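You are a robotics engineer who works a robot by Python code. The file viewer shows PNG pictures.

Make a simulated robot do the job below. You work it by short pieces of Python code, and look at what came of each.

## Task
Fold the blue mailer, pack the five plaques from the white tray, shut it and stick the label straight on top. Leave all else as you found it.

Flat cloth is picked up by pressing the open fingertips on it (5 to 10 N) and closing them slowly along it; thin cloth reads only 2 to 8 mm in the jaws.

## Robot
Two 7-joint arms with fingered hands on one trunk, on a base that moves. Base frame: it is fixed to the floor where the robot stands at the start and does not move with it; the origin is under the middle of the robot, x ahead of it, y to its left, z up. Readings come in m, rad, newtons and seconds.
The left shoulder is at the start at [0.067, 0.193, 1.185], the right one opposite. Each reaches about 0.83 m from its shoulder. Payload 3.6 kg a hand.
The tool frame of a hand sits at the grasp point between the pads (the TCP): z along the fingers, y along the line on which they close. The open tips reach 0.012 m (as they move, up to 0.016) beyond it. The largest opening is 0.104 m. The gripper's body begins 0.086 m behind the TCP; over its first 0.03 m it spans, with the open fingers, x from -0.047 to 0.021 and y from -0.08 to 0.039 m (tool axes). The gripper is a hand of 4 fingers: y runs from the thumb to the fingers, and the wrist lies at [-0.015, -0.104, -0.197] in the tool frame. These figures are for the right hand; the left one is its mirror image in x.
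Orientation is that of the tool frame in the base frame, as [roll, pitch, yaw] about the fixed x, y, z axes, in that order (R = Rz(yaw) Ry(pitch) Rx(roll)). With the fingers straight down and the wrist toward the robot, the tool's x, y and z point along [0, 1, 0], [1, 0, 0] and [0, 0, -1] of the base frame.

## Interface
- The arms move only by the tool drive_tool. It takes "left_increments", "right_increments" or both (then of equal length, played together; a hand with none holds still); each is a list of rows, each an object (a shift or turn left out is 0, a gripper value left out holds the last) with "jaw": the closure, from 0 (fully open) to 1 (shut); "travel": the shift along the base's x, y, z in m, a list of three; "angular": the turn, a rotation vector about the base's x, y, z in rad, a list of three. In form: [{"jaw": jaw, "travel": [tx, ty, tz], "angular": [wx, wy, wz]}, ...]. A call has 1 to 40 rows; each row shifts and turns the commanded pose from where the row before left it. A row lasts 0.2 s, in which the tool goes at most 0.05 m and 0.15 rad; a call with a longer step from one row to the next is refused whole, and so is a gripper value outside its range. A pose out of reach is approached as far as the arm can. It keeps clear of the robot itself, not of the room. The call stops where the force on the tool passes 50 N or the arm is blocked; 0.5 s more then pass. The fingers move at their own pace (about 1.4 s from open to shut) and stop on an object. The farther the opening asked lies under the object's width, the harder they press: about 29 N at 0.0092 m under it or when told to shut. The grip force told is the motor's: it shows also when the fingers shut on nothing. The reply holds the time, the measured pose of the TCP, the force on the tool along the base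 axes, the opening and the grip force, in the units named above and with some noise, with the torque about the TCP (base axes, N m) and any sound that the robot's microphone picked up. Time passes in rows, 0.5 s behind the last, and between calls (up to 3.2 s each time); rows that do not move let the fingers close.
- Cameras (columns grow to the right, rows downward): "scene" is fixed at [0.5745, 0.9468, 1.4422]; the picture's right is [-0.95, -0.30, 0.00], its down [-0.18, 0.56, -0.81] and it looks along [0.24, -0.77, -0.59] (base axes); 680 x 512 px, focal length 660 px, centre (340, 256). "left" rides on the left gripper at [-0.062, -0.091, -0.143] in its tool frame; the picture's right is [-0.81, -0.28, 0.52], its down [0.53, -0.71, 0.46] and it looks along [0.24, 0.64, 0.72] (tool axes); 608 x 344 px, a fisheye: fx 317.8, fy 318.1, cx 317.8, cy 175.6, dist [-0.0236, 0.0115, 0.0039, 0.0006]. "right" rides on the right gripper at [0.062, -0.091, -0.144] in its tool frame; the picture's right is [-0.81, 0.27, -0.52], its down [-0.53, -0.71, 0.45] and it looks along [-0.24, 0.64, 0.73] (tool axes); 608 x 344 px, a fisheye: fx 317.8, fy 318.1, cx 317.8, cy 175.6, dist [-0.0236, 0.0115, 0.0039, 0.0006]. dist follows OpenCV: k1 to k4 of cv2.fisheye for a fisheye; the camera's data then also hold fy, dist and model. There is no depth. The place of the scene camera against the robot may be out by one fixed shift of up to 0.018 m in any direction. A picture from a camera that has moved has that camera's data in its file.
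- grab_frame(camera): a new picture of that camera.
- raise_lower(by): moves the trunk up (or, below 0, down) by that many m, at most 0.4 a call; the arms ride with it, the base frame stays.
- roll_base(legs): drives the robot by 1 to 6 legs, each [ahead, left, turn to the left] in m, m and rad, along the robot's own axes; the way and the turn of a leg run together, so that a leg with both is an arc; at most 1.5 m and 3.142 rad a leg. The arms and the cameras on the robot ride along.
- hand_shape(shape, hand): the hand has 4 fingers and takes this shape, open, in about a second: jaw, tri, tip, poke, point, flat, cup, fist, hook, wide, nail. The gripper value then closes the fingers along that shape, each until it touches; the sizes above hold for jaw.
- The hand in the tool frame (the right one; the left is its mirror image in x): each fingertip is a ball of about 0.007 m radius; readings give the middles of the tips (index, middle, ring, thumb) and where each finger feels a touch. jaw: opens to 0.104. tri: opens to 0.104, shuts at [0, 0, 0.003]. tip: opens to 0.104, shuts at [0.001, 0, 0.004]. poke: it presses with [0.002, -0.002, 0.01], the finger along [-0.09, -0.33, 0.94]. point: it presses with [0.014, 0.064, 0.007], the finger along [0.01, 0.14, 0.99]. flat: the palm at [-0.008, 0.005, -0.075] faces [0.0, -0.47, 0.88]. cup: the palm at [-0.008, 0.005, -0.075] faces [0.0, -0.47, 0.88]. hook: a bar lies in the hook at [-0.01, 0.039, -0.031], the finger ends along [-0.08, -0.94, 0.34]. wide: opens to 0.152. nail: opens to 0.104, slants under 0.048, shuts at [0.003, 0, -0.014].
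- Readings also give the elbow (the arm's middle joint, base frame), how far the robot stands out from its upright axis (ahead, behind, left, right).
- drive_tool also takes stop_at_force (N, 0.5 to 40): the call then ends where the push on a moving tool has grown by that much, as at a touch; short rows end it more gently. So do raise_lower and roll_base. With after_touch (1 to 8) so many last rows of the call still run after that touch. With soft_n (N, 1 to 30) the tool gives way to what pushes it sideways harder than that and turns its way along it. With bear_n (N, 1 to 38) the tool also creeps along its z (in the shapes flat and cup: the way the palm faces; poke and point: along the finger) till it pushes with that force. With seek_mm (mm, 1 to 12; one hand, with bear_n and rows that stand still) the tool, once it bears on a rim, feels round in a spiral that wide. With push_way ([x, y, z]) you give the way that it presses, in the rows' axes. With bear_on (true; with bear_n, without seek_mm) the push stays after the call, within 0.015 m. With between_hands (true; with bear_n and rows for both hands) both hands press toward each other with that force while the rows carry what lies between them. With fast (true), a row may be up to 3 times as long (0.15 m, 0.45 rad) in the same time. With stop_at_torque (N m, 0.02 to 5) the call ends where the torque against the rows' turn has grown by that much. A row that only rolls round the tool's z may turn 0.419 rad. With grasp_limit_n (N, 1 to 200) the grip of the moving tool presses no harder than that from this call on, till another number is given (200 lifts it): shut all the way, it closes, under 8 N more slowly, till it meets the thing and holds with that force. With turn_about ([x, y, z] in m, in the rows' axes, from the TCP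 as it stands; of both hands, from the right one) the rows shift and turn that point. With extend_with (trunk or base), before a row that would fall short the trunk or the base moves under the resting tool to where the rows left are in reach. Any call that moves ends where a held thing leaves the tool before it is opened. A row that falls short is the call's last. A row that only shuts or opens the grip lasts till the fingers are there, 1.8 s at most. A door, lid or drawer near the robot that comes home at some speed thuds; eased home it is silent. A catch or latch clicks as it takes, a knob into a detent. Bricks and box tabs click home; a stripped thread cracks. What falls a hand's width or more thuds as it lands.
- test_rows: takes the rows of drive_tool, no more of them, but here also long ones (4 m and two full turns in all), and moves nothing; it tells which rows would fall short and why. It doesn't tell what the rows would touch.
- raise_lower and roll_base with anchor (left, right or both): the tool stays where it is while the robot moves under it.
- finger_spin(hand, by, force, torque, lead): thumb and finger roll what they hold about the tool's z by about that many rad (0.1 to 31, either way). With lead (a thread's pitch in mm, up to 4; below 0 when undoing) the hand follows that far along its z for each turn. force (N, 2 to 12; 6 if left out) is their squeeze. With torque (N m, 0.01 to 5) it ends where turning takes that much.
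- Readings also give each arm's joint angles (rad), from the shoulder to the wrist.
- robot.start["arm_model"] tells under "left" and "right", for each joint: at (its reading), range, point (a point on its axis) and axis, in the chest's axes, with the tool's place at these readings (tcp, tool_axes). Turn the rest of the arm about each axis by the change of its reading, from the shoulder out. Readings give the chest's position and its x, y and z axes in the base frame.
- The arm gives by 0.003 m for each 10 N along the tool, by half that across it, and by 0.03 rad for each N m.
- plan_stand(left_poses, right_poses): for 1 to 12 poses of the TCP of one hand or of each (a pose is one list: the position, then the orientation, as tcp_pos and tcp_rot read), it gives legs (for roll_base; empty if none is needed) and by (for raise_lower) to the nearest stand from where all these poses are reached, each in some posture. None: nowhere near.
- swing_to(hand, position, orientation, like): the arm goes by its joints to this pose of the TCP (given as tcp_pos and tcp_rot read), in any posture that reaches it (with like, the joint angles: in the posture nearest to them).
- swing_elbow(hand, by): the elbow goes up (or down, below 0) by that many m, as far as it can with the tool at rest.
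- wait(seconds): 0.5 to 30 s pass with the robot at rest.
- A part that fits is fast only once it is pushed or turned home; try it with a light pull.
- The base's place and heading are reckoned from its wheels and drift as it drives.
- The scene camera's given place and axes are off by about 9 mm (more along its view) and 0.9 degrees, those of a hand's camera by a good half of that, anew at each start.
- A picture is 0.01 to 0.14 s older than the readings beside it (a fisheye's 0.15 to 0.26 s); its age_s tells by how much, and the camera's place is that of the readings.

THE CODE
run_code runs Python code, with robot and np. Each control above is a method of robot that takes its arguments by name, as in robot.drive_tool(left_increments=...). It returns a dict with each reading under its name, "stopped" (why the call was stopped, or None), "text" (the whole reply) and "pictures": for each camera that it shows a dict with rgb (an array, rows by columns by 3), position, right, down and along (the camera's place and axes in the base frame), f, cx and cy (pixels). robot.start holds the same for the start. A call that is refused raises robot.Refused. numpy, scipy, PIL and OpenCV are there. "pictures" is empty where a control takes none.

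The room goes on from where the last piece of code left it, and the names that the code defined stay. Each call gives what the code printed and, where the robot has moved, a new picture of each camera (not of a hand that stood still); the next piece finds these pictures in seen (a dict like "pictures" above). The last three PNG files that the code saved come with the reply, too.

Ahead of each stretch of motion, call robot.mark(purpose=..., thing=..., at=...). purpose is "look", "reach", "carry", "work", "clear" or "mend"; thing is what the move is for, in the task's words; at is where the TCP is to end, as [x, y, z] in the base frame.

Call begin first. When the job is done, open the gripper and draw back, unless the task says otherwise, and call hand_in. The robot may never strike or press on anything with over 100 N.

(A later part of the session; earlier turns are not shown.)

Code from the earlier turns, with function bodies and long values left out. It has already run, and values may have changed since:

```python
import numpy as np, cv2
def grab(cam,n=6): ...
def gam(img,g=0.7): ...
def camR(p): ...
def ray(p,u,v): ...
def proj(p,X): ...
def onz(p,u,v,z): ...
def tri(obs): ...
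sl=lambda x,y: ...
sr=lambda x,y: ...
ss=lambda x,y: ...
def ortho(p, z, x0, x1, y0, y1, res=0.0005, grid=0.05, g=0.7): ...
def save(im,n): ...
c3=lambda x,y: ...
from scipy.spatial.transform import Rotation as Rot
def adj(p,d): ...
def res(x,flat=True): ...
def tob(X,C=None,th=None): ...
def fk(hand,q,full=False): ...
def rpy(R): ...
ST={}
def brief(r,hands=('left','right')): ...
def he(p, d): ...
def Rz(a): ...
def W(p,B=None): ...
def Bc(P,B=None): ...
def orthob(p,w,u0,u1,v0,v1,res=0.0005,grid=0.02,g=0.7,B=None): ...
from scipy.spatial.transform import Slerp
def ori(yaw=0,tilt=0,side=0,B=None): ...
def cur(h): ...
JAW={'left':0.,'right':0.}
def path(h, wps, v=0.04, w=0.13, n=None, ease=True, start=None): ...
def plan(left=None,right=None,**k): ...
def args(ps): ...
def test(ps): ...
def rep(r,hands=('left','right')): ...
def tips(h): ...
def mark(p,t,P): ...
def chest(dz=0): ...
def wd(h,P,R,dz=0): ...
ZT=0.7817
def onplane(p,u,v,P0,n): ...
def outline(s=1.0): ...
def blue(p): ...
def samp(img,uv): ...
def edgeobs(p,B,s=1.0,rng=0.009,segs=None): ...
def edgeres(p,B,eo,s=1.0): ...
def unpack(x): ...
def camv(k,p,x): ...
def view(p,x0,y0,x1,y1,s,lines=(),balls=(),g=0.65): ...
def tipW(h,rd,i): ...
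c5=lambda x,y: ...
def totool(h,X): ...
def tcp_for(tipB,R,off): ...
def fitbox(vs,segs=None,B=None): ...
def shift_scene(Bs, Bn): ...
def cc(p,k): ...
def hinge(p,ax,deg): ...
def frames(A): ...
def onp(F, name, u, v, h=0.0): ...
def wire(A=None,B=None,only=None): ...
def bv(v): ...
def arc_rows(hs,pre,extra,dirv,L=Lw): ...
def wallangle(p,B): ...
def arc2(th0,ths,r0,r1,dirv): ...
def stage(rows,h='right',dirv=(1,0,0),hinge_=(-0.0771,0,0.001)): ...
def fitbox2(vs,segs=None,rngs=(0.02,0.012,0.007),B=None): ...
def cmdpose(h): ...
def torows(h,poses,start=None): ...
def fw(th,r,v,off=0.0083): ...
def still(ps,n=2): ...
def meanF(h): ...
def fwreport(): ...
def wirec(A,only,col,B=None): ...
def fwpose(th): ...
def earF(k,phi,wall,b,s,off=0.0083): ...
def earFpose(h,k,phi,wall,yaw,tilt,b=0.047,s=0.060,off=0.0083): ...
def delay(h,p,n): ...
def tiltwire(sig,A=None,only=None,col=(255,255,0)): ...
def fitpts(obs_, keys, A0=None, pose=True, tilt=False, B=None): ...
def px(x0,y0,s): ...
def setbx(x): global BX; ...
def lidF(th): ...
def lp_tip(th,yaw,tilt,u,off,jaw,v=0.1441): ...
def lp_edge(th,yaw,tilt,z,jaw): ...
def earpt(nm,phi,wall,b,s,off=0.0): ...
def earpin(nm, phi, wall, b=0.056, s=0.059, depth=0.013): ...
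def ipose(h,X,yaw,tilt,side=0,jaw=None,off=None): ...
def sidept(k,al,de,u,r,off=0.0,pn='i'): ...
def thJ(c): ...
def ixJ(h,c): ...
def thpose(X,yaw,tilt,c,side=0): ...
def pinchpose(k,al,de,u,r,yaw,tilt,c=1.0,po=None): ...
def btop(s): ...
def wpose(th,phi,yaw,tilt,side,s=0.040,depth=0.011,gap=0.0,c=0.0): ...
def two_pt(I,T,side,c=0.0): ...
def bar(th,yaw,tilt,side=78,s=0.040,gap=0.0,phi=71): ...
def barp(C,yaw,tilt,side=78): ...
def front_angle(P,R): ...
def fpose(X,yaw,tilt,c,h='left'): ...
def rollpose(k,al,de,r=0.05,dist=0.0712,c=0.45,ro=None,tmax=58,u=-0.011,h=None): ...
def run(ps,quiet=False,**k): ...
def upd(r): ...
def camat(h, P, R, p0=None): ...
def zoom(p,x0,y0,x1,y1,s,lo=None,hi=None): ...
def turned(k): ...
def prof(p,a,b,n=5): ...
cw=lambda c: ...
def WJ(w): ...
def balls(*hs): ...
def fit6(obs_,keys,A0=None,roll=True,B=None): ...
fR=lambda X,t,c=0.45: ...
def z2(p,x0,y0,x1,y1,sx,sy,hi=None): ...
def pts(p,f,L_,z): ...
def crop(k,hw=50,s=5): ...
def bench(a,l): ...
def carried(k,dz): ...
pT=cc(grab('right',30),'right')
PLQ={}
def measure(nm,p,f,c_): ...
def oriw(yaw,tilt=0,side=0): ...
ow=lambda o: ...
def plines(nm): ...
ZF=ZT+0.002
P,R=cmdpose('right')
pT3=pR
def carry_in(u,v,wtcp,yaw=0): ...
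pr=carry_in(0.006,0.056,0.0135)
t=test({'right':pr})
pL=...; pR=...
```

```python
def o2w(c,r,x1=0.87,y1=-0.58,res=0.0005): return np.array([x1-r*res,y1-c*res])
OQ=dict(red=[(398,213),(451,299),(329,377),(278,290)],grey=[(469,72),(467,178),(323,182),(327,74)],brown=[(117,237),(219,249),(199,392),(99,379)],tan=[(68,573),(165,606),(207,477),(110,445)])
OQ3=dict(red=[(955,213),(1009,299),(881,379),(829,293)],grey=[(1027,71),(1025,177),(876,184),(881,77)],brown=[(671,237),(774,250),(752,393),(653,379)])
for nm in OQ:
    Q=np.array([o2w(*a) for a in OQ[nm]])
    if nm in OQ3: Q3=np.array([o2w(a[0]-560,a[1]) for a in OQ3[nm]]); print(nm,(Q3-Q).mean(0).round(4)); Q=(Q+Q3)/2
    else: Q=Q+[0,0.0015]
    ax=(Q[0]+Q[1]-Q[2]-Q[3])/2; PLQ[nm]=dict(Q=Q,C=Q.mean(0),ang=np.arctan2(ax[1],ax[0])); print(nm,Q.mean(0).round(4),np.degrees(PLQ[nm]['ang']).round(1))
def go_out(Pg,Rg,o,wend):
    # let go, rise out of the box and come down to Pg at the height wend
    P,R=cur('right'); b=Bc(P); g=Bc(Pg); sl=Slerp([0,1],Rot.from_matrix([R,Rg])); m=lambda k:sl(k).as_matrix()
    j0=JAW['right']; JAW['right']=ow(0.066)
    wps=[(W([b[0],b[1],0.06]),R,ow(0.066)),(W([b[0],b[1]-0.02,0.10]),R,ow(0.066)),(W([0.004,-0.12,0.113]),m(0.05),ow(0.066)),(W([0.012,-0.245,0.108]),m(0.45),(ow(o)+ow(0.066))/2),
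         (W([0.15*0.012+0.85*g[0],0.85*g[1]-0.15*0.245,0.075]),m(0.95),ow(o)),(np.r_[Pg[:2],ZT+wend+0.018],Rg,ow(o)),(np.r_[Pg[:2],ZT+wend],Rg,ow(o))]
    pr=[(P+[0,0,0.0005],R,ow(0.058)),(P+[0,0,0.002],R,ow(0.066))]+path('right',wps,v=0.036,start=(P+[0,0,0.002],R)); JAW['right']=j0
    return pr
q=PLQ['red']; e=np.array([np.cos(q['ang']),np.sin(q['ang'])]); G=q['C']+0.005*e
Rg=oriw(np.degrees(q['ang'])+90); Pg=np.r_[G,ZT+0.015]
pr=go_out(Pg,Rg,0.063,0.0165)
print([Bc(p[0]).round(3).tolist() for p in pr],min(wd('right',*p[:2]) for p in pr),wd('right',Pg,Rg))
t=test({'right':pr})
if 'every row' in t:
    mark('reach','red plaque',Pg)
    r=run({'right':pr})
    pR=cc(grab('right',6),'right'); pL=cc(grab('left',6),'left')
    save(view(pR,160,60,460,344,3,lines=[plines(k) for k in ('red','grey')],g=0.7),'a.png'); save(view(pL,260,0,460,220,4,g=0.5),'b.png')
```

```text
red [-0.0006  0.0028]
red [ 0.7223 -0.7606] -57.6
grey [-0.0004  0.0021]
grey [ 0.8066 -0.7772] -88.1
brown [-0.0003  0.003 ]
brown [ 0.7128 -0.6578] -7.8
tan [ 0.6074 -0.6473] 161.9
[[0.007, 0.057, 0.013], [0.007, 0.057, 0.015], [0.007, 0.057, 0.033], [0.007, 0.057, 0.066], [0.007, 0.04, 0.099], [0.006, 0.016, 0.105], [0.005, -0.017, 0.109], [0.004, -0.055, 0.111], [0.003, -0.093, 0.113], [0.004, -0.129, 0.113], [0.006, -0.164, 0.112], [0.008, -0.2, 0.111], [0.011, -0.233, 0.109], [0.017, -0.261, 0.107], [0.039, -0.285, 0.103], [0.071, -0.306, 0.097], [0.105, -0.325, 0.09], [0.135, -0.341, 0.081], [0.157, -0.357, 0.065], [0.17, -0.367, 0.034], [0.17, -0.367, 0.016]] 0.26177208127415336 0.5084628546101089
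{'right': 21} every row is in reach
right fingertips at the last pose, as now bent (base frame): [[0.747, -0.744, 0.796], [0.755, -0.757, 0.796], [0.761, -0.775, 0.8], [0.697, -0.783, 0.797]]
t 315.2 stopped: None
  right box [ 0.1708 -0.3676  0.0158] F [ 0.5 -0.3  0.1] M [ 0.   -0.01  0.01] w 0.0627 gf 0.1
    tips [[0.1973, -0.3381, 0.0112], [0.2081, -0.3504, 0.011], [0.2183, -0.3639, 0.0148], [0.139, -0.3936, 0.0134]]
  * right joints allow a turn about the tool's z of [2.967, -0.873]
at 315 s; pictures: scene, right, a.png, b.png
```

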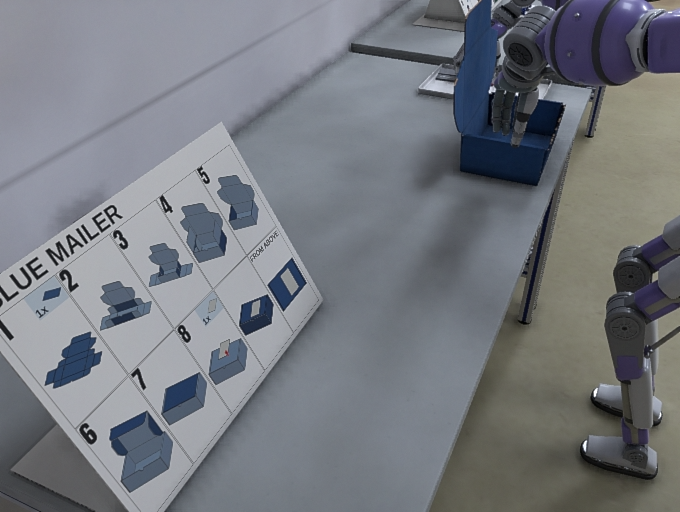

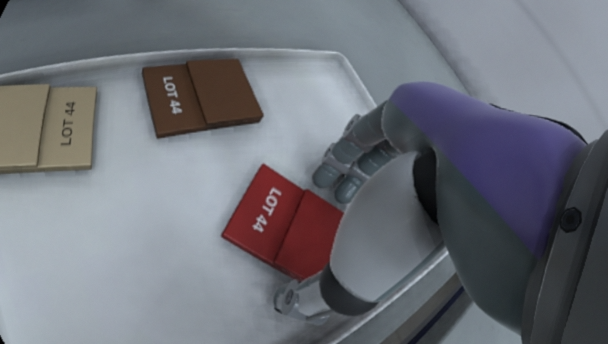

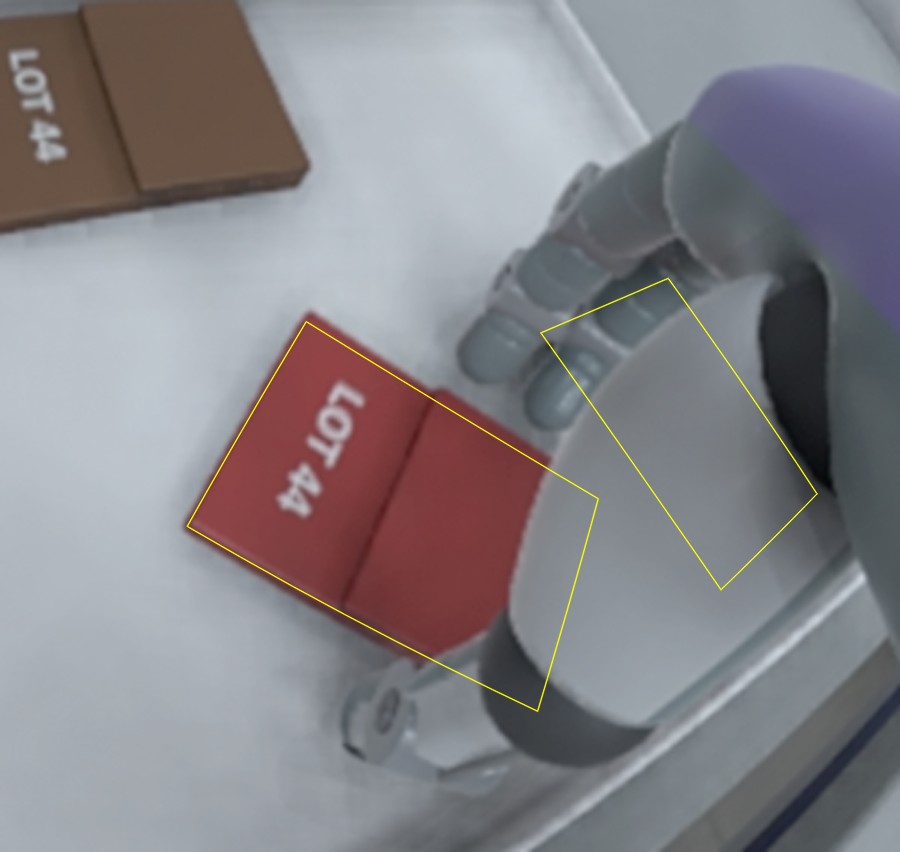

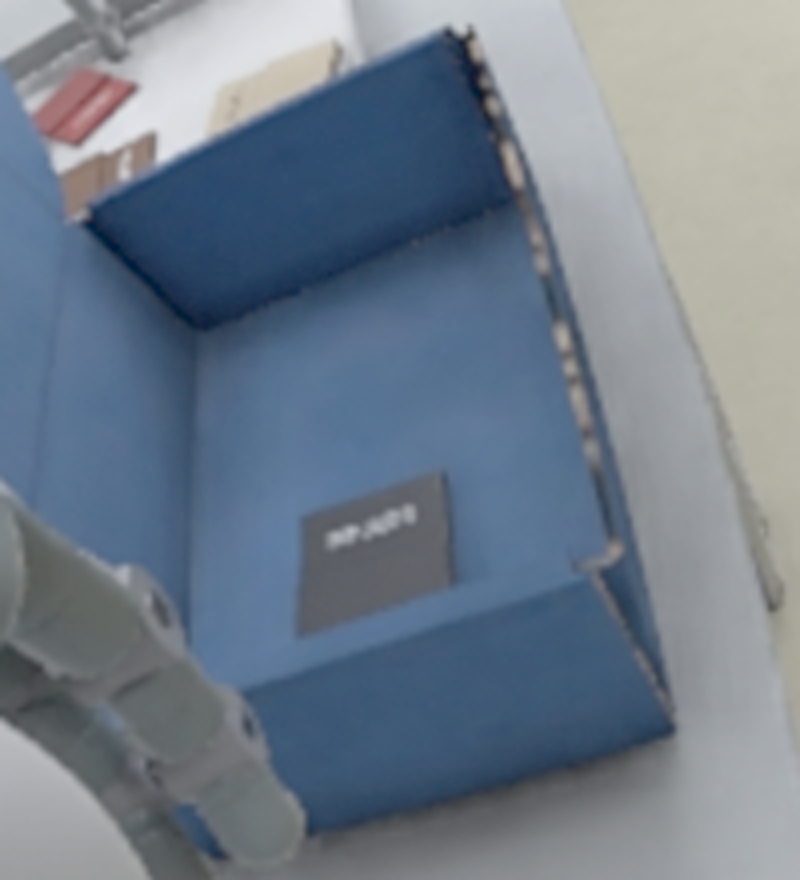

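```python
pT4=pR
def pick(o,lim=8):
    P,R=cur('right')
    r=run({'right':[(P,R,JAW['right'])]*3+[(P,R,1.0)]*3},bear_n=4,grasp_limit_n=lim); print('TCP w',(cur('right')[0][2]-ZT).round(4))
    if r['stopped']: return r
    P,R=cmdpose('right')
    r=run({'right':[(P+[0,0,z_],R,1.0) for z_ in (0.004,0.011,0.019,0.026,0.026)]}); return r
mark('carry','red plaque',W([0.006,-0.047,0.014]))
r=pick(0.063)
pR=cc(grab('right',6),'right')
save(view(pR,160,60,460,344,3,g=0.7),'a.png')
```

```text
t 317.1 stopped: None
  right box [ 0.1717 -0.3689  0.0136] F [-0.3  0.1  4. ] M [ 0.13 -0.02  0.03] w 0.0504 gf 7.3
    tips [[0.1923, -0.3439, 0.0091], [0.2005, -0.3595, 0.0106], [0.2105, -0.3727, 0.0129], [0.1427, -0.3925, 0.0106]]
  * left_mean force [-0.04, 0.05, 0.25]
  * right_mean force [0.45, 0.05, 3.11]
  * right_touch [[0.0099, 0.0323, 0.0124], [-0.0084, 0.0255, 0.0081], [-0.0267, 0.0221, 0.003], [0.0009, -0.0336, 0.005]]
  * right joints allow a turn about the tool's z of [2.967, -0.873]
TCP w 0.0136
t 318.3 stopped: None
  right box [ 0.1718 -0.3697  0.0385] F [-0.2  1.2 -0.2] M [-0.01 -0.04  0.01] w 0.0457 gf 7.9
    tips [[0.1909, -0.3469, 0.0347], [0.1999, -0.3605, 0.0342], [0.2095, -0.3746, 0.0387], [0.1452, -0.3905, 0.0358]]
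  * right_touch [[0.0071, 0.0236, 0.0042], [-0.0108, 0.0229, 0.0041], [-0.0273, 0.0213, 0.0042], [-0.0001, -0.0296, 0.0034]]
  * right joints allow a turn about the tool's z of [3.142, -1.047]
at 318 s; pictures: scene, right, a.png
```

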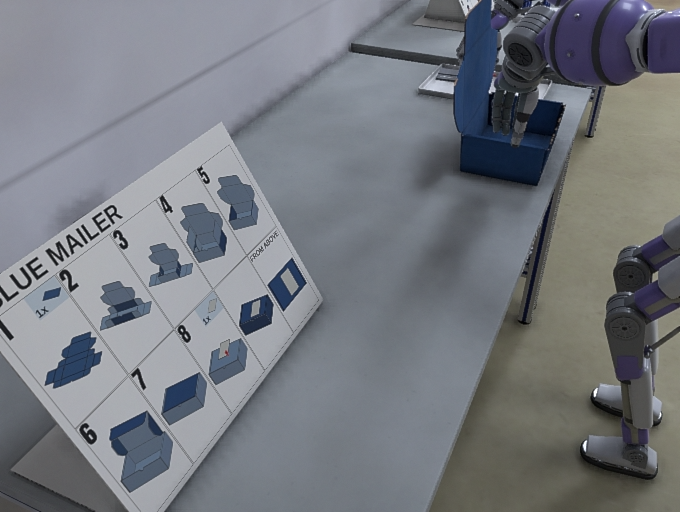

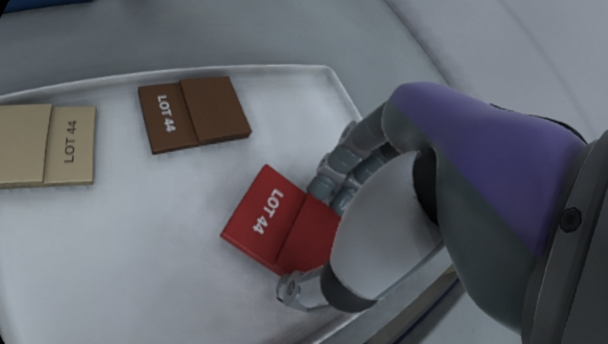

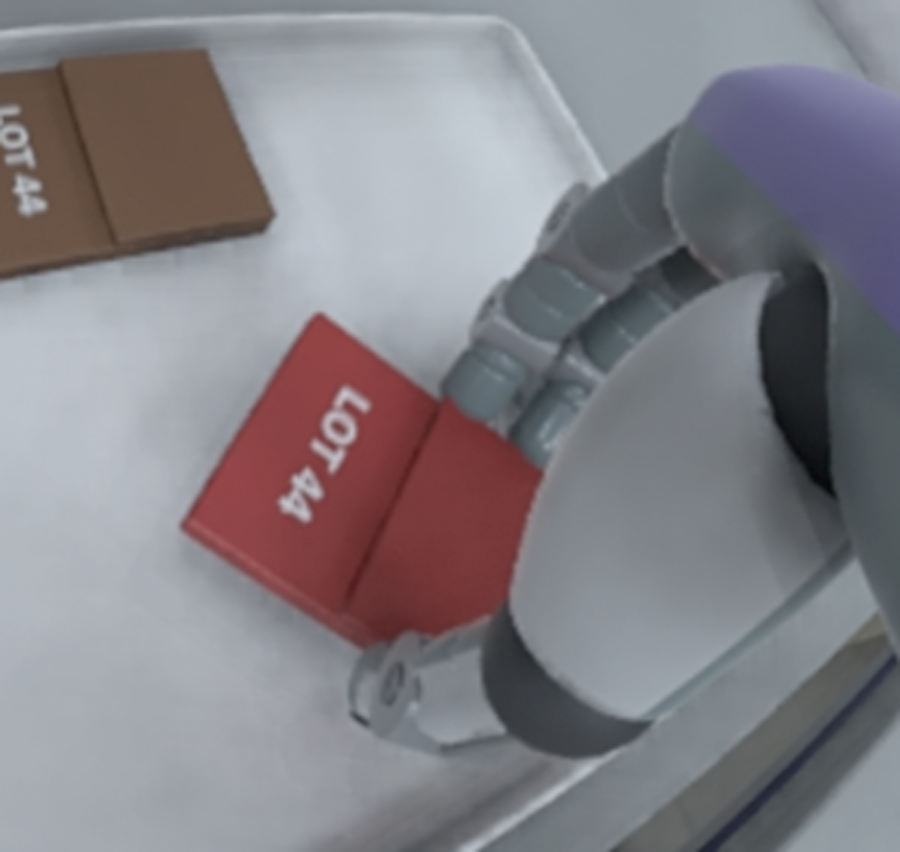

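```python
pT5=pR
def carry_in(u,v,wtcp,yaw=0):
    P,R=cur('right'); b=Bc(P); Rg=ori(yaw,0); sl=Slerp([0,1],Rot.from_matrix([R,Rg])); m=lambda k:sl(k).as_matrix()
    wps=[(W([0.8*b[0],0.8*b[1]-0.2*0.245,0.075]),m(0.15),1.0),(W([0.012,-0.235,0.108]),m(0.65),1.0),(W([0.005,-0.125,0.114]),m(0.97),1.0),(W([u,v-0.012,0.102]),Rg,1.0),(W([u,v,0.06]),Rg,1.0),(W([u,v,wtcp+0.006]),Rg,1.0)]
    if b[1]>-0.28: wps[0]=(W([0.8*b[0],b[1],0.075]),m(0.15),1.0)
    pr=path('right',wps,v=0.032)
    return pr+[(W([u,v,wtcp+0.002]),Rg,1.0),(W([u,v,wtcp]),Rg,1.0),(W([u,v,wtcp]),Rg,1.0)]
pr=carry_in(0.009,-0.046,0.0145)
print([Bc(p[0]).round(3).tolist() for p in pr],min(wd('right',*p[:2]) for p in pr))
t=test({'right':pr})
if 'every row' in t:
    r=run({'right':pr})
    pR=cc(grab('right',6),'right')
    save(view(pR,100,20,460,344,3,g=0.55),'a.png')
# rim height from views of the left rim
save(np.hstack([ortho(p,ZF+0.010,0.54,0.87,-0.72,-0.58,res=0.0004,g=0.9,grid=0.02) for p in (pT,pT3,pT4,pT5)]),'b.png')
```

```text
[[0.163, -0.364, 0.05], [0.144, -0.35, 0.071], [0.122, -0.334, 0.081], [0.095, -0.318, 0.089], [0.066, -0.299, 0.096], [0.04, -0.279, 0.101], [0.021, -0.257, 0.105], [0.012, -0.233, 0.108], [0.009, -0.204, 0.111], [0.007, -0.173, 0.113], [0.006, -0.141, 0.114], [0.005, -0.11, 0.113], [0.008, -0.075, 0.108], [0.009, -0.055, 0.099], [0.009, -0.046, 0.067], [0.009, -0.046, 0.036], [0.009, -0.046, 0.02], [0.009, -0.046, 0.016], [0.009, -0.046, 0.014], [0.009, -0.046, 0.014]] 0.26238900856546
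{'right': 20} every row is in reach
right fingertips at the last pose, as now bent (base frame): [[0.634, -0.422, 0.792], [0.631, -0.438, 0.792], [0.627, -0.455, 0.796], [0.571, -0.419, 0.793]]
t 322.4 stopped: None
  right box [ 0.0081 -0.0425  0.0146] F [0.5 0.8 3.8] M [-0.11 -0.06  0.04] w 0.0456 gf 8.1
    tips [[0.0373, -0.0366, 0.0112], [0.0358, -0.0528, 0.0106], [0.0336, -0.07, 0.0149], [-0.0264, -0.0433, 0.0107]]
  * right_touch [[0.007, 0.0247, 0.0038], [-0.0105, 0.0224, 0.0049], [-0.0275, 0.0211, 0.0025], [-0.0006, -0.0292, 0.003]]
  * right joints allow a turn about the tool's z of [0.524, -4.363]
at 322 s; pictures: scene, right, a.png, b.png
```

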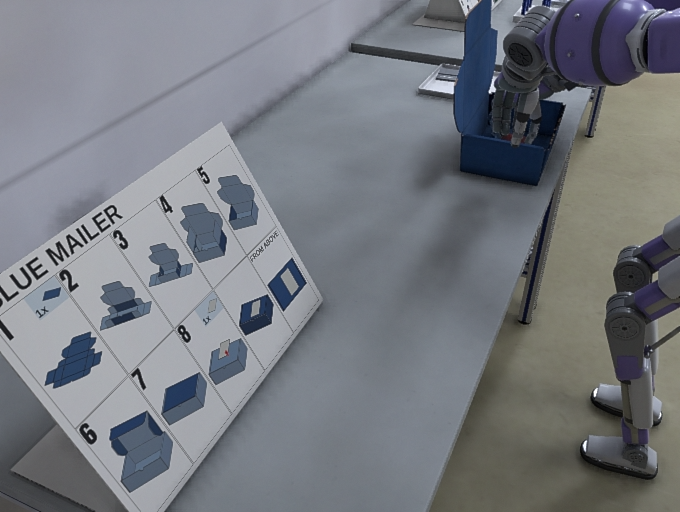

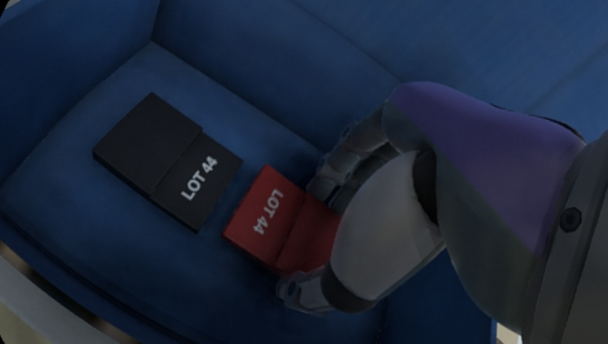

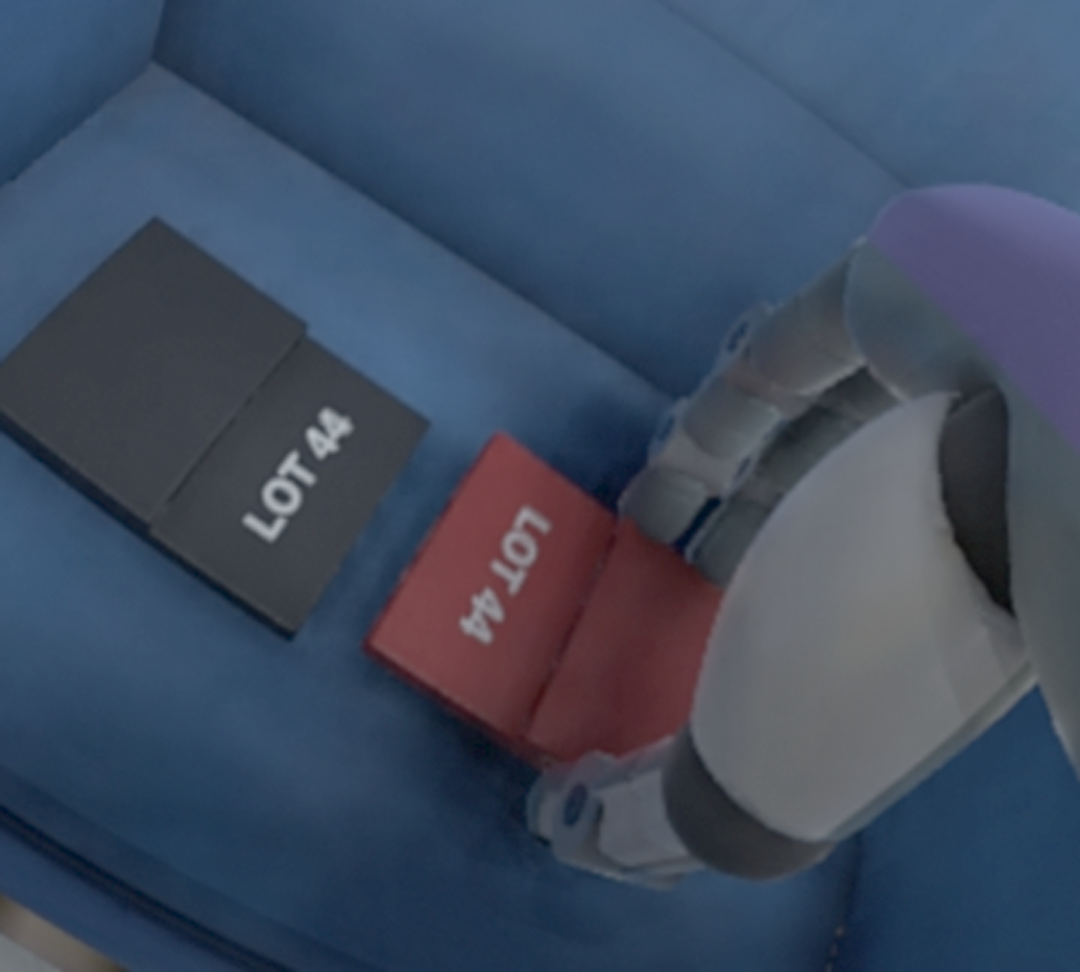

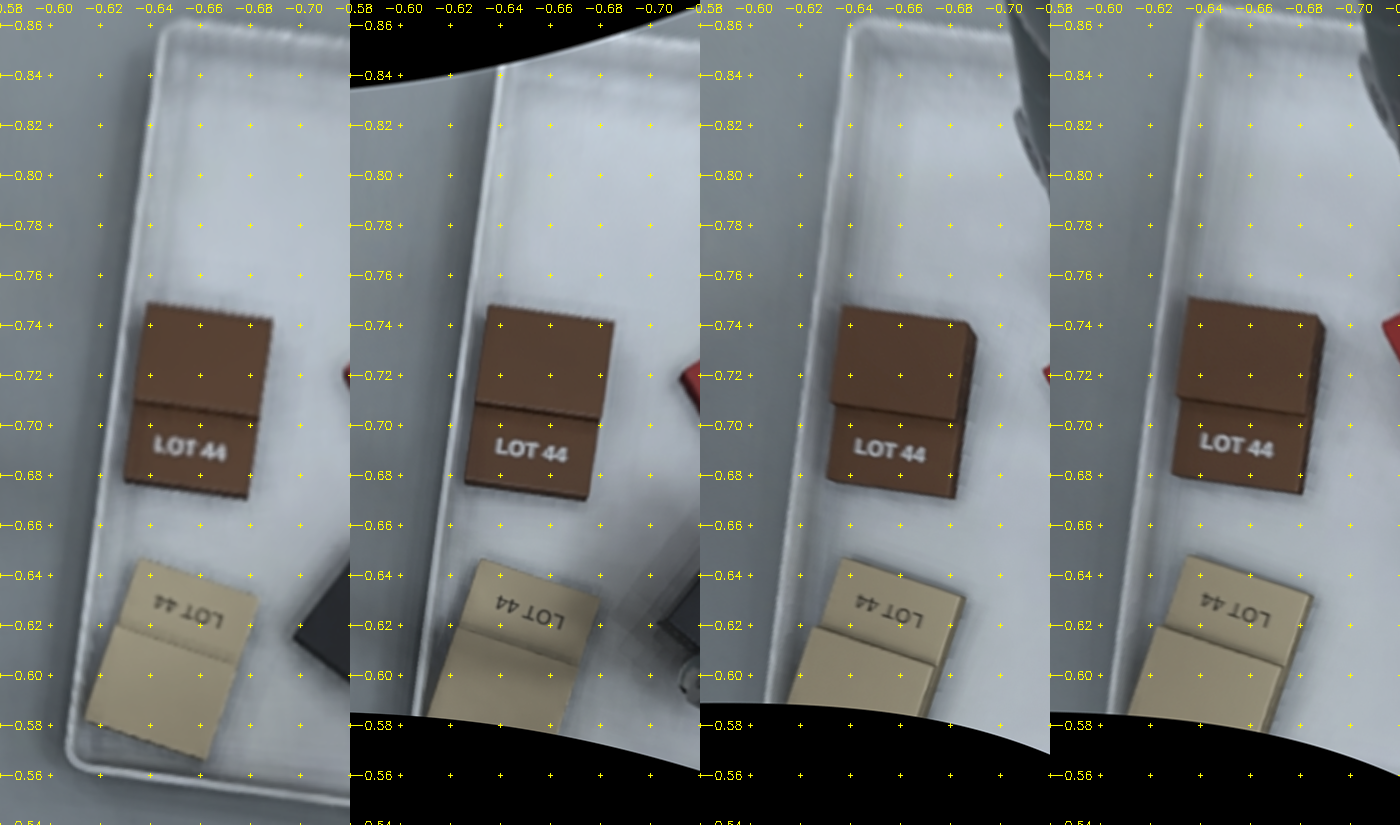

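```python
pB=pR
for nm,c_ in dict(black=[(155,218),(-20,390),(292,632),(428,423)]).items():
    print(nm,np.array([Bc(onz(pB,*px(100,20,3)(*q_),ZT+h_)) for q_,h_ in zip(c_,(0.010,0.010,0.007,0.007))]).round(4).tolist())
Rg=oriw(-4); o=0.064
Pg=np.array([0.8295,-0.7765,ZT+0.02])-Rg@[0.006,o/2+0.0075,0]
pr=go_out(Pg,Rg,o,0.0255)
print([Bc(p[0]).round(3).tolist() for p in pr],min(wd('right',*p[:2]) for p in pr),wd('right',Pg,Rg))
t=test({'right':pr})
if 'every row' in t:
    mark('reach','grey plaque',Pg)
    r=run({'right':pr})
    pR=cc(grab('right',8),'right')
    save(view(pR,220,100,420,320,5,lines=[plines(k) for k in ('grey',)],balls=balls('right'),g=0.8),'a.png')
```

```text
black [[0.0295, 0.0797, 0.01], [-0.0209, 0.0805, 0.01], [-0.0229, 0.0127, 0.007], [0.0278, 0.0113, 0.007]]
[[0.008, -0.042, 0.015], [0.008, -0.042, 0.017], [0.008, -0.042, 0.035], [0.008, -0.044, 0.07], [0.008, -0.062, 0.1], [0.005, -0.094, 0.11], [0.004, -0.131, 0.113], [0.006, -0.168, 0.112], [0.008, -0.206, 0.111], [0.011, -0.238, 0.109], [0.019, -0.264, 0.106], [0.042, -0.285, 0.103], [0.074, -0.303, 0.099], [0.113, -0.318, 0.094], [0.151, -0.332, 0.088], [0.186, -0.346, 0.08], [0.216, -0.362, 0.069], [0.236, -0.374, 0.043], [0.236, -0.374, 0.025]] 0.25922222873079753 0.5200077999952084
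{'right': 19} every row is in reach
right fingertips at the last pose, as now bent (base frame): [[0.819, -0.778, 0.804], [0.817, -0.794, 0.803], [0.812, -0.811, 0.808], [0.756, -0.779, 0.805]]
t 326.6 stopped: None
  right box [ 0.2379 -0.3761  0.0276] F [-0.6  0.3  0.3] M [ 0.01 -0.02  0.01] w 0.0648 gf 0.1
    tips [[0.2767, -0.3691, 0.0227], [0.277, -0.3854, 0.0234], [0.2795, -0.402, 0.0272], [0.1984, -0.3785, 0.0253]]
  * right joints allow a turn about the tool's z of [1.745, -0.873]
at 327 s; pictures: scene, right, a.png
```

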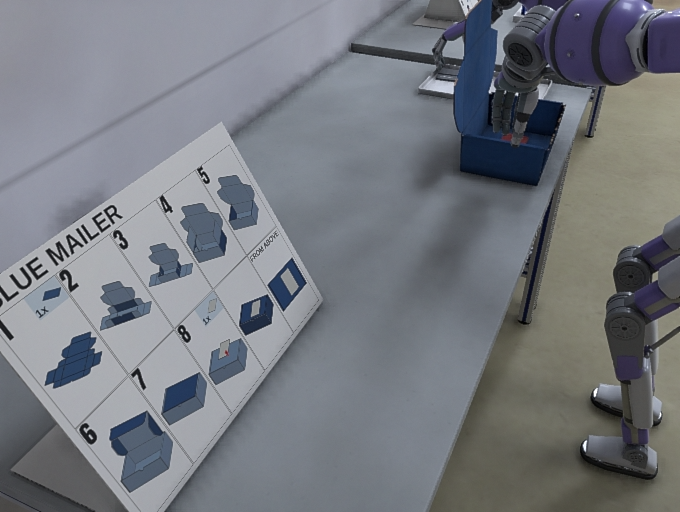

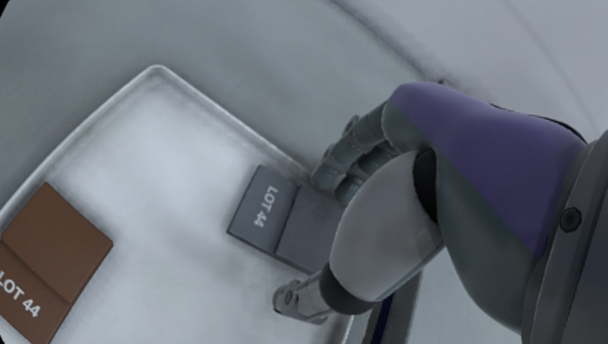

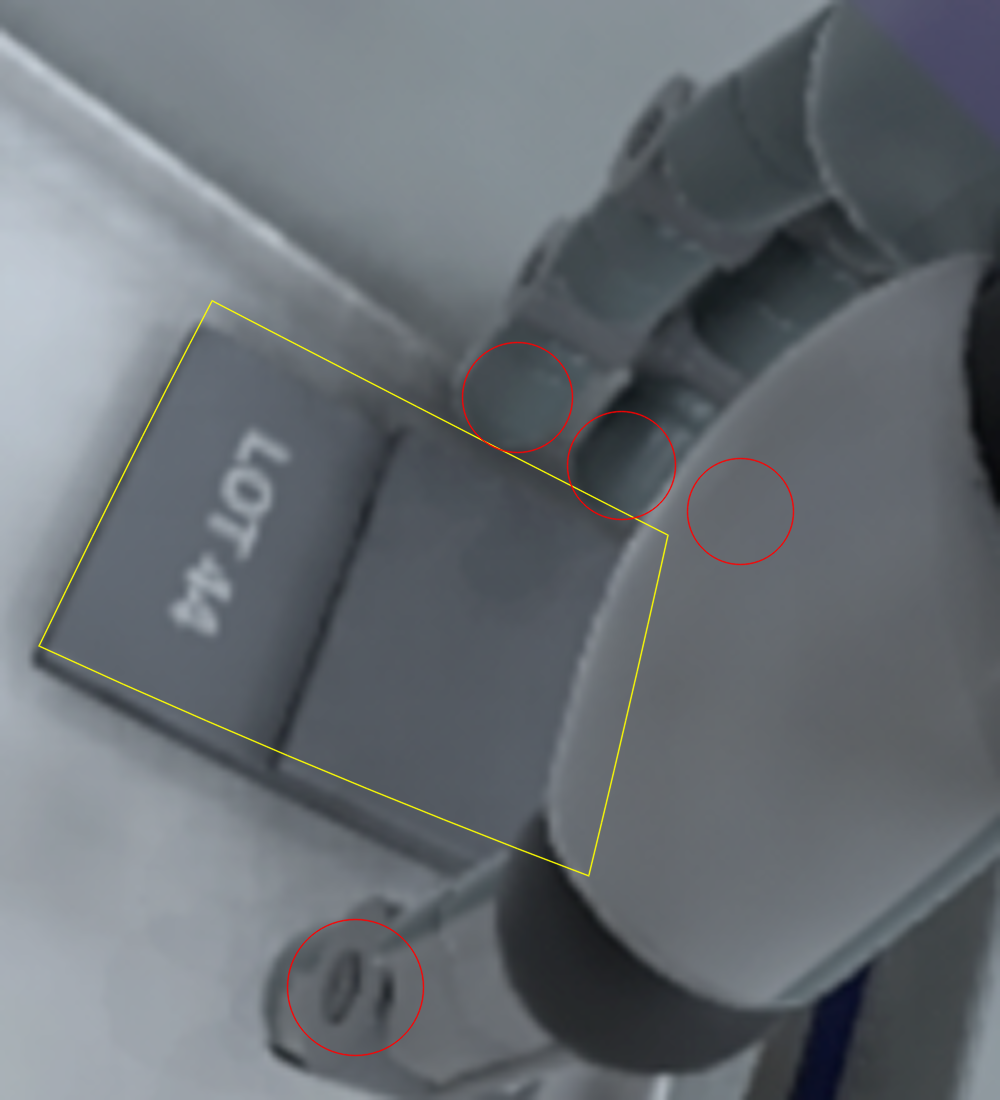

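```python
pG=pR
P,R=cur('right'); d=-R[:,1]*0.018; d[2]=0
P0=P-[0.0005,0,0.004]
pr=[(P0,R,None)]*3+[(P0+d*k,R,None) for k in (0.1,0.3,0.55,0.8,1.0)]
mark('work','grey plaque',P0+d)
r=run({'right':pr},bear_n=3); print(cur('right')[0]-[0,0,ZT])
pR=cc(grab('right',8),'right')
save(view(pR,200,100,420,320,5,lines=[plines(k) for k in ('grey',)],balls=balls('right'),g=0.8),'a.png')
```

```text
t 328.6 stopped: None
  right box [ 0.2192 -0.3744  0.0233] F [0.1 0.3 1. ] M [-0.04 -0.08  0.01] w 0.0648 gf 0.0
    tips [[0.2579, -0.3674, 0.0187], [0.2583, -0.3837, 0.0194], [0.2607, -0.4002, 0.0233], [0.1796, -0.3767, 0.0207]]
  * right_touch [None, [-0.008, 0.0392, 0.0124], None, None]
  * right joints allow a turn about the tool's z of [1.92, -1.047]
[ 0.7725 -0.778   0.0233]
at 329 s; pictures: scene, right, a.png
```

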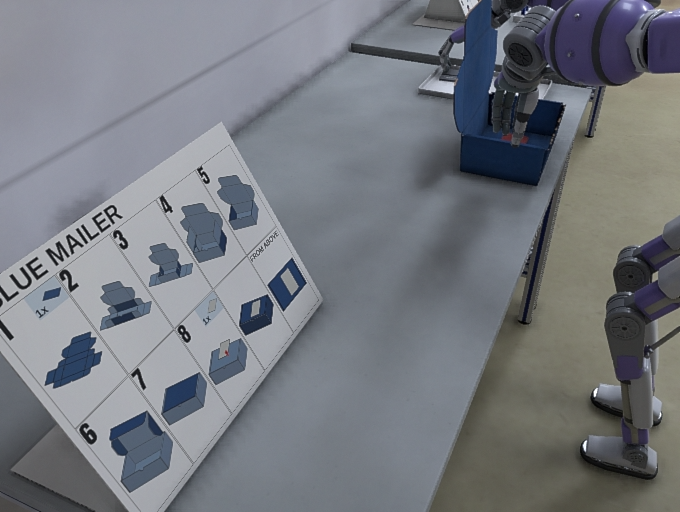

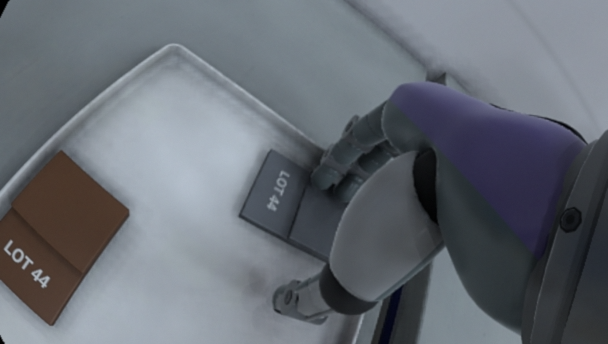

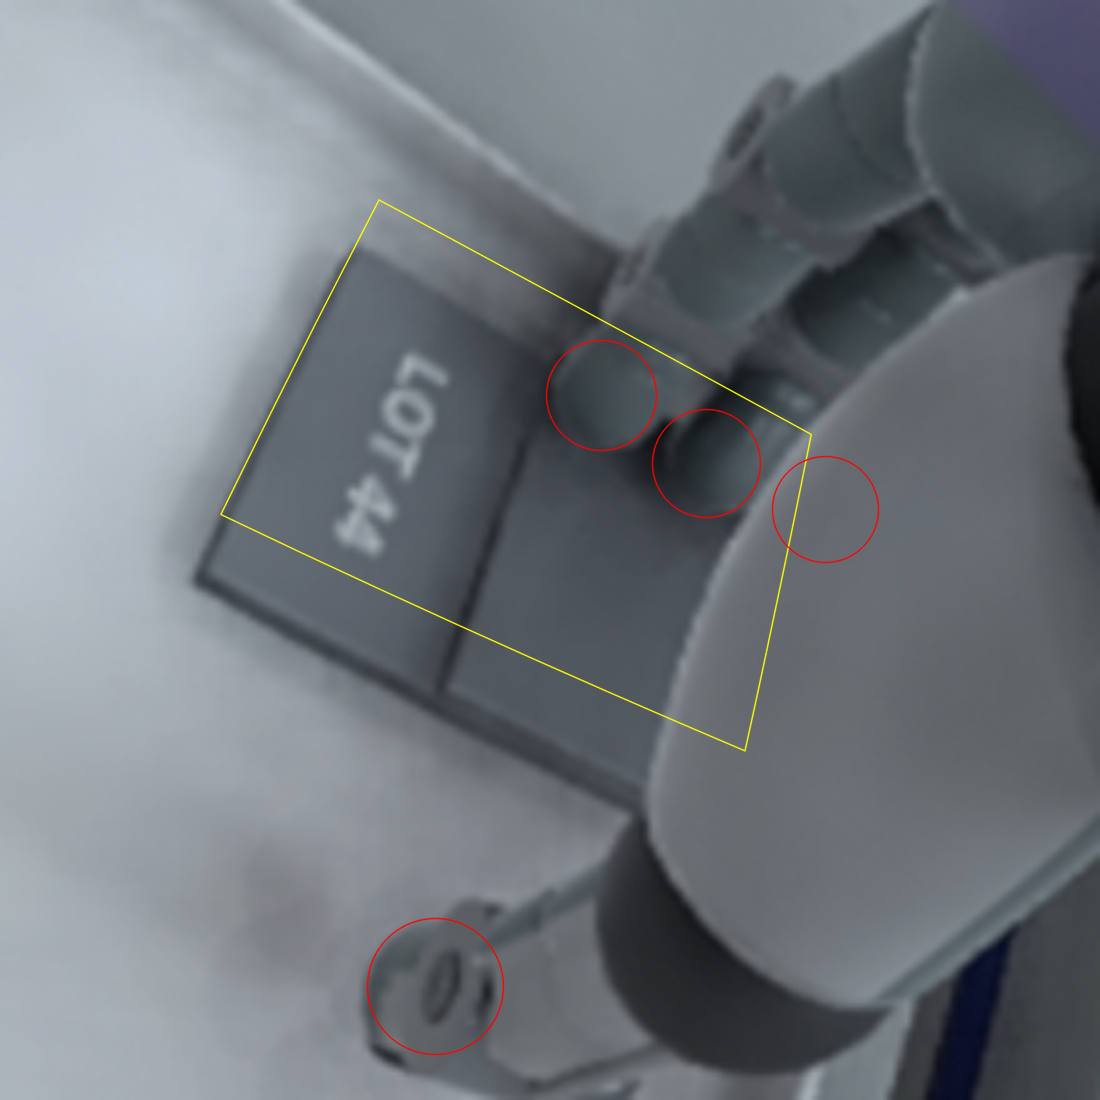

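```python
def corners(p,f,L_,hs): return np.array([onz(p,*f(*q_),ZT+h_)[:2] for q_,h_ in zip(L_,hs)])
print(corners(pG,px(220,100,5),[(40,648),(205,322),(403,432),(280,765)],[0.008,0.008,0.011,0.011]).round(4).tolist())
print(corners(pR,px(200,100,5),[(200,570),(355,245),(447,690)],[0.008,0.008,0.011]).round(4).tolist())
P,R=cur('right'); d=-R[:,1]*0.009; d[2]=0; P0=P-[0,0,0.0008]
pr=[(P0,R,None)]+[(P0+d*k,R,None) for k in (0.2,0.55,0.85,1.0)]
r=run({'right':pr},bear_n=3); print(cur('right')[0]-[0,0,ZT])
pR=cc(grab('right',8),'right')
save(view(pR,200,100,420,320,5,lines=[plines(k) for k in ('grey',)],balls=balls('right'),g=0.8),'a.png')
```

```text
[[0.7775, -0.7397], [0.8272, -0.742], [0.8254, -0.7707], [0.7765, -0.7693]]
[[0.7699, -0.7397], [0.8216, -0.7412], [0.7691, -0.7707]]
t 330.1 stopped: None
  right box [ 0.2103 -0.3755  0.0221] F [-0.2  0.4  2.7] M [-0.03 -0.14 -0.02] w 0.0649 gf 0.0
    tips [[0.2491, -0.3685, 0.0175], [0.2494, -0.3848, 0.0182], [0.2518, -0.4014, 0.0221], [0.1708, -0.3778, 0.0195]]
  * right_touch [None, [-0.0087, 0.0375, 0.0118], None, None]
  * right joints allow a turn about the tool's z of [1.92, -1.047]
[ 0.7636 -0.778   0.0221]
at 330 s; pictures: scene, right, a.png
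```

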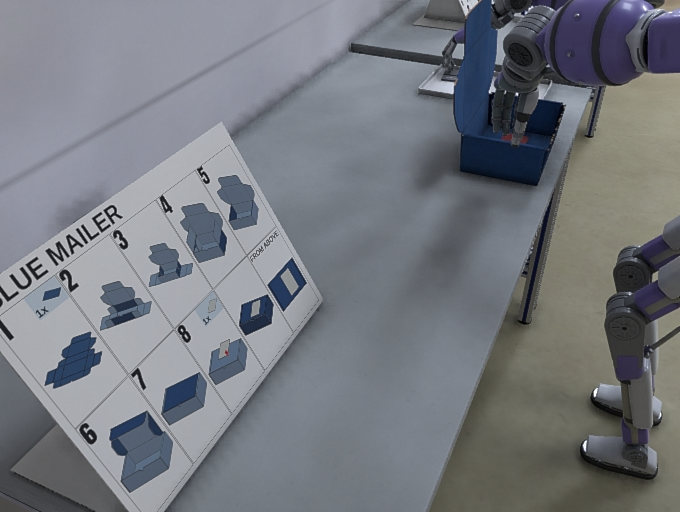

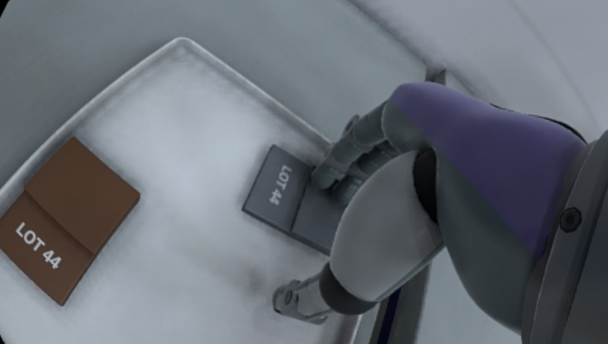

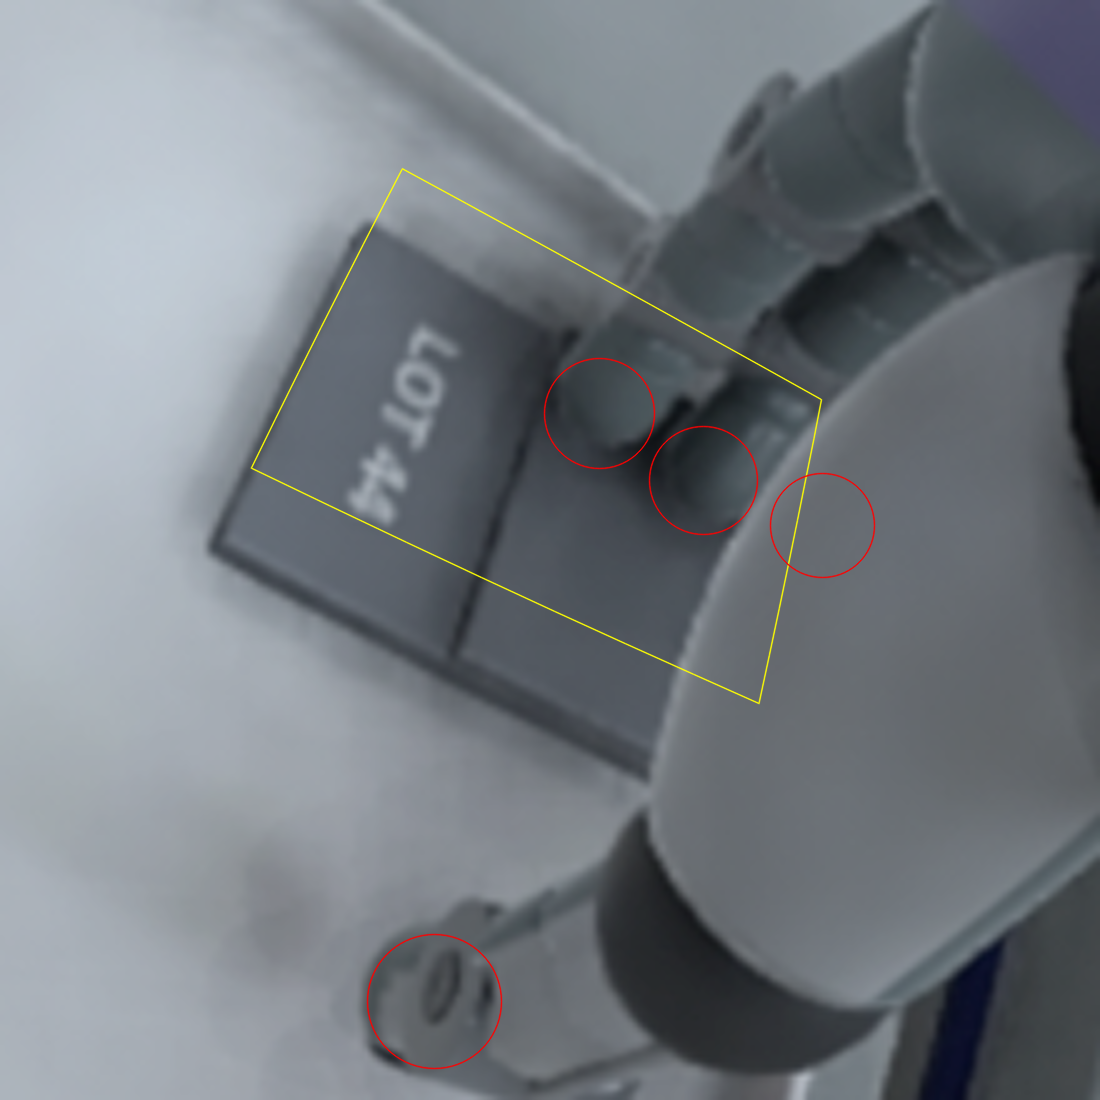

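```python
f5=px(200,100,5)
cq=corners(pR,f5,[(213,540),(370,225),(577,335),(460,655),(645,752)],[0.0075,0.0075,0.0103,0.0103,0.0103]); print(cq.round(4).tolist())
rim=corners(pR,f5,[(380,5),(520,113),(650,215)],[0.0135]*3); print(rim.round(4).tolist())
P,R=cur('right'); print([ (P+R@np.array(t_)-[0,0,ZT]).round(4).tolist() for t_ in ST['right_fingertips']])
print(Bc(pR['position']), Bc(P+R@[0.062,-0.091,-0.144]))
```

```text
[[0.7667, -0.7387], [0.8191, -0.7409], [0.8185, -0.7724], [0.7668, -0.7702], [0.7662, -0.7969]]
[[0.8503, -0.7279], [0.8464, -0.7529], [0.8427, -0.7765]]
[[0.8029, -0.7759, 0.0175], [0.8012, -0.7921, 0.0182], [0.8015, -0.8089, 0.0221], [0.7241, -0.7754, 0.0195]]
[ 0.1217 -0.3216  0.1663] [ 0.117  -0.3175  0.1663]
at 330 s; pictures: none, as the robot has not moved
```

```python
P,R=cur('right'); Rg=oriw(-1.5); o=0.061
Pg=np.array([0.8268,-0.7755,ZT+0.0158])-Rg@[0.006,o/2+0.0075,0]
Pm=Pg.copy(); Pm[2]=ZT+0.027
pr=[(P+[0.001,0,0.005],R,None),((P+Pg)/2*[1,1,0]+[0,0,ZT+0.029],Rg,ow(o)),(Pm,Rg,ow(o)),(Pg+[0,0,0.004],Rg,ow(o)),(Pg,Rg,ow(o))]
mark('reach','grey plaque',Pg)
r=run({'right':pr})
if np.linalg.norm(ST['right_force'])<2.5 and 'right_touch' not in ST:
    mark('carry','grey plaque',W([0.009,-0.046,0.023]))
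    r=pick(o)
pR=cc(grab('right',6),'right')
save(view(pR,160,60,460,344,3,g=0.7),'a.png')
```

```text
t 331.6 stopped: None
  right box [ 0.2354 -0.3753  0.0163] F [-0.3 -0.3  0. ] M [-0.01 -0.03 -0.02] w 0.0614 gf 0.0
    tips [[0.2707, -0.3655, 0.0119], [0.2738, -0.3827, 0.0126], [0.2759, -0.3993, 0.0155], [0.1984, -0.3791, 0.0131]]
  * right joints allow a turn about the tool's z of [1.745, -0.873]
t 333.5 stopped: None
  right box [ 0.2357 -0.3759  0.0144] F [ 0.3 -0.5  3. ] M [ 0.02 -0.09 -0.03] w 0.0473 gf 7.7
    tips [[0.264, -0.3671, 0.0102], [0.2672, -0.3847, 0.0119], [0.2659, -0.4014, 0.0132], [0.2018, -0.3775, 0.0114]]
  * left_mean force [0.04, 0.05, -0.1]
  * right_mean force [-0.07, 0.1, 2.67]
  * right_touch [[0.0073, 0.0261, 0.0065], [-0.0112, 0.0245, 0.0033], [-0.0282, 0.0231, 0.0027], [0.0013, -0.0289, 0.0029]]
  * right joints allow a turn about the tool's z of [1.745, -0.873]
TCP w 0.0144
t 334.7 stopped: None
  right box [ 0.236  -0.3765  0.0383] F [-0.2 -0.1 -0.6] M [-0.01  0.02 -0.02] w 0.0454 gf 8.4
    tips [[0.2643, -0.3677, 0.0341], [0.2672, -0.3838, 0.0351], [0.2658, -0.4007, 0.038], [0.2034, -0.379, 0.0346]]
  * right_touch [[0.006, 0.024, 0.0038], [-0.0114, 0.0241, 0.004], [-0.0269, 0.0237, 0.0059], [0.0001, -0.0273, 0.0029]]
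  * right joints allow a turn about the tool's z of [1.745, -0.873]
at 335 s; pictures: scene, right, a.png
```

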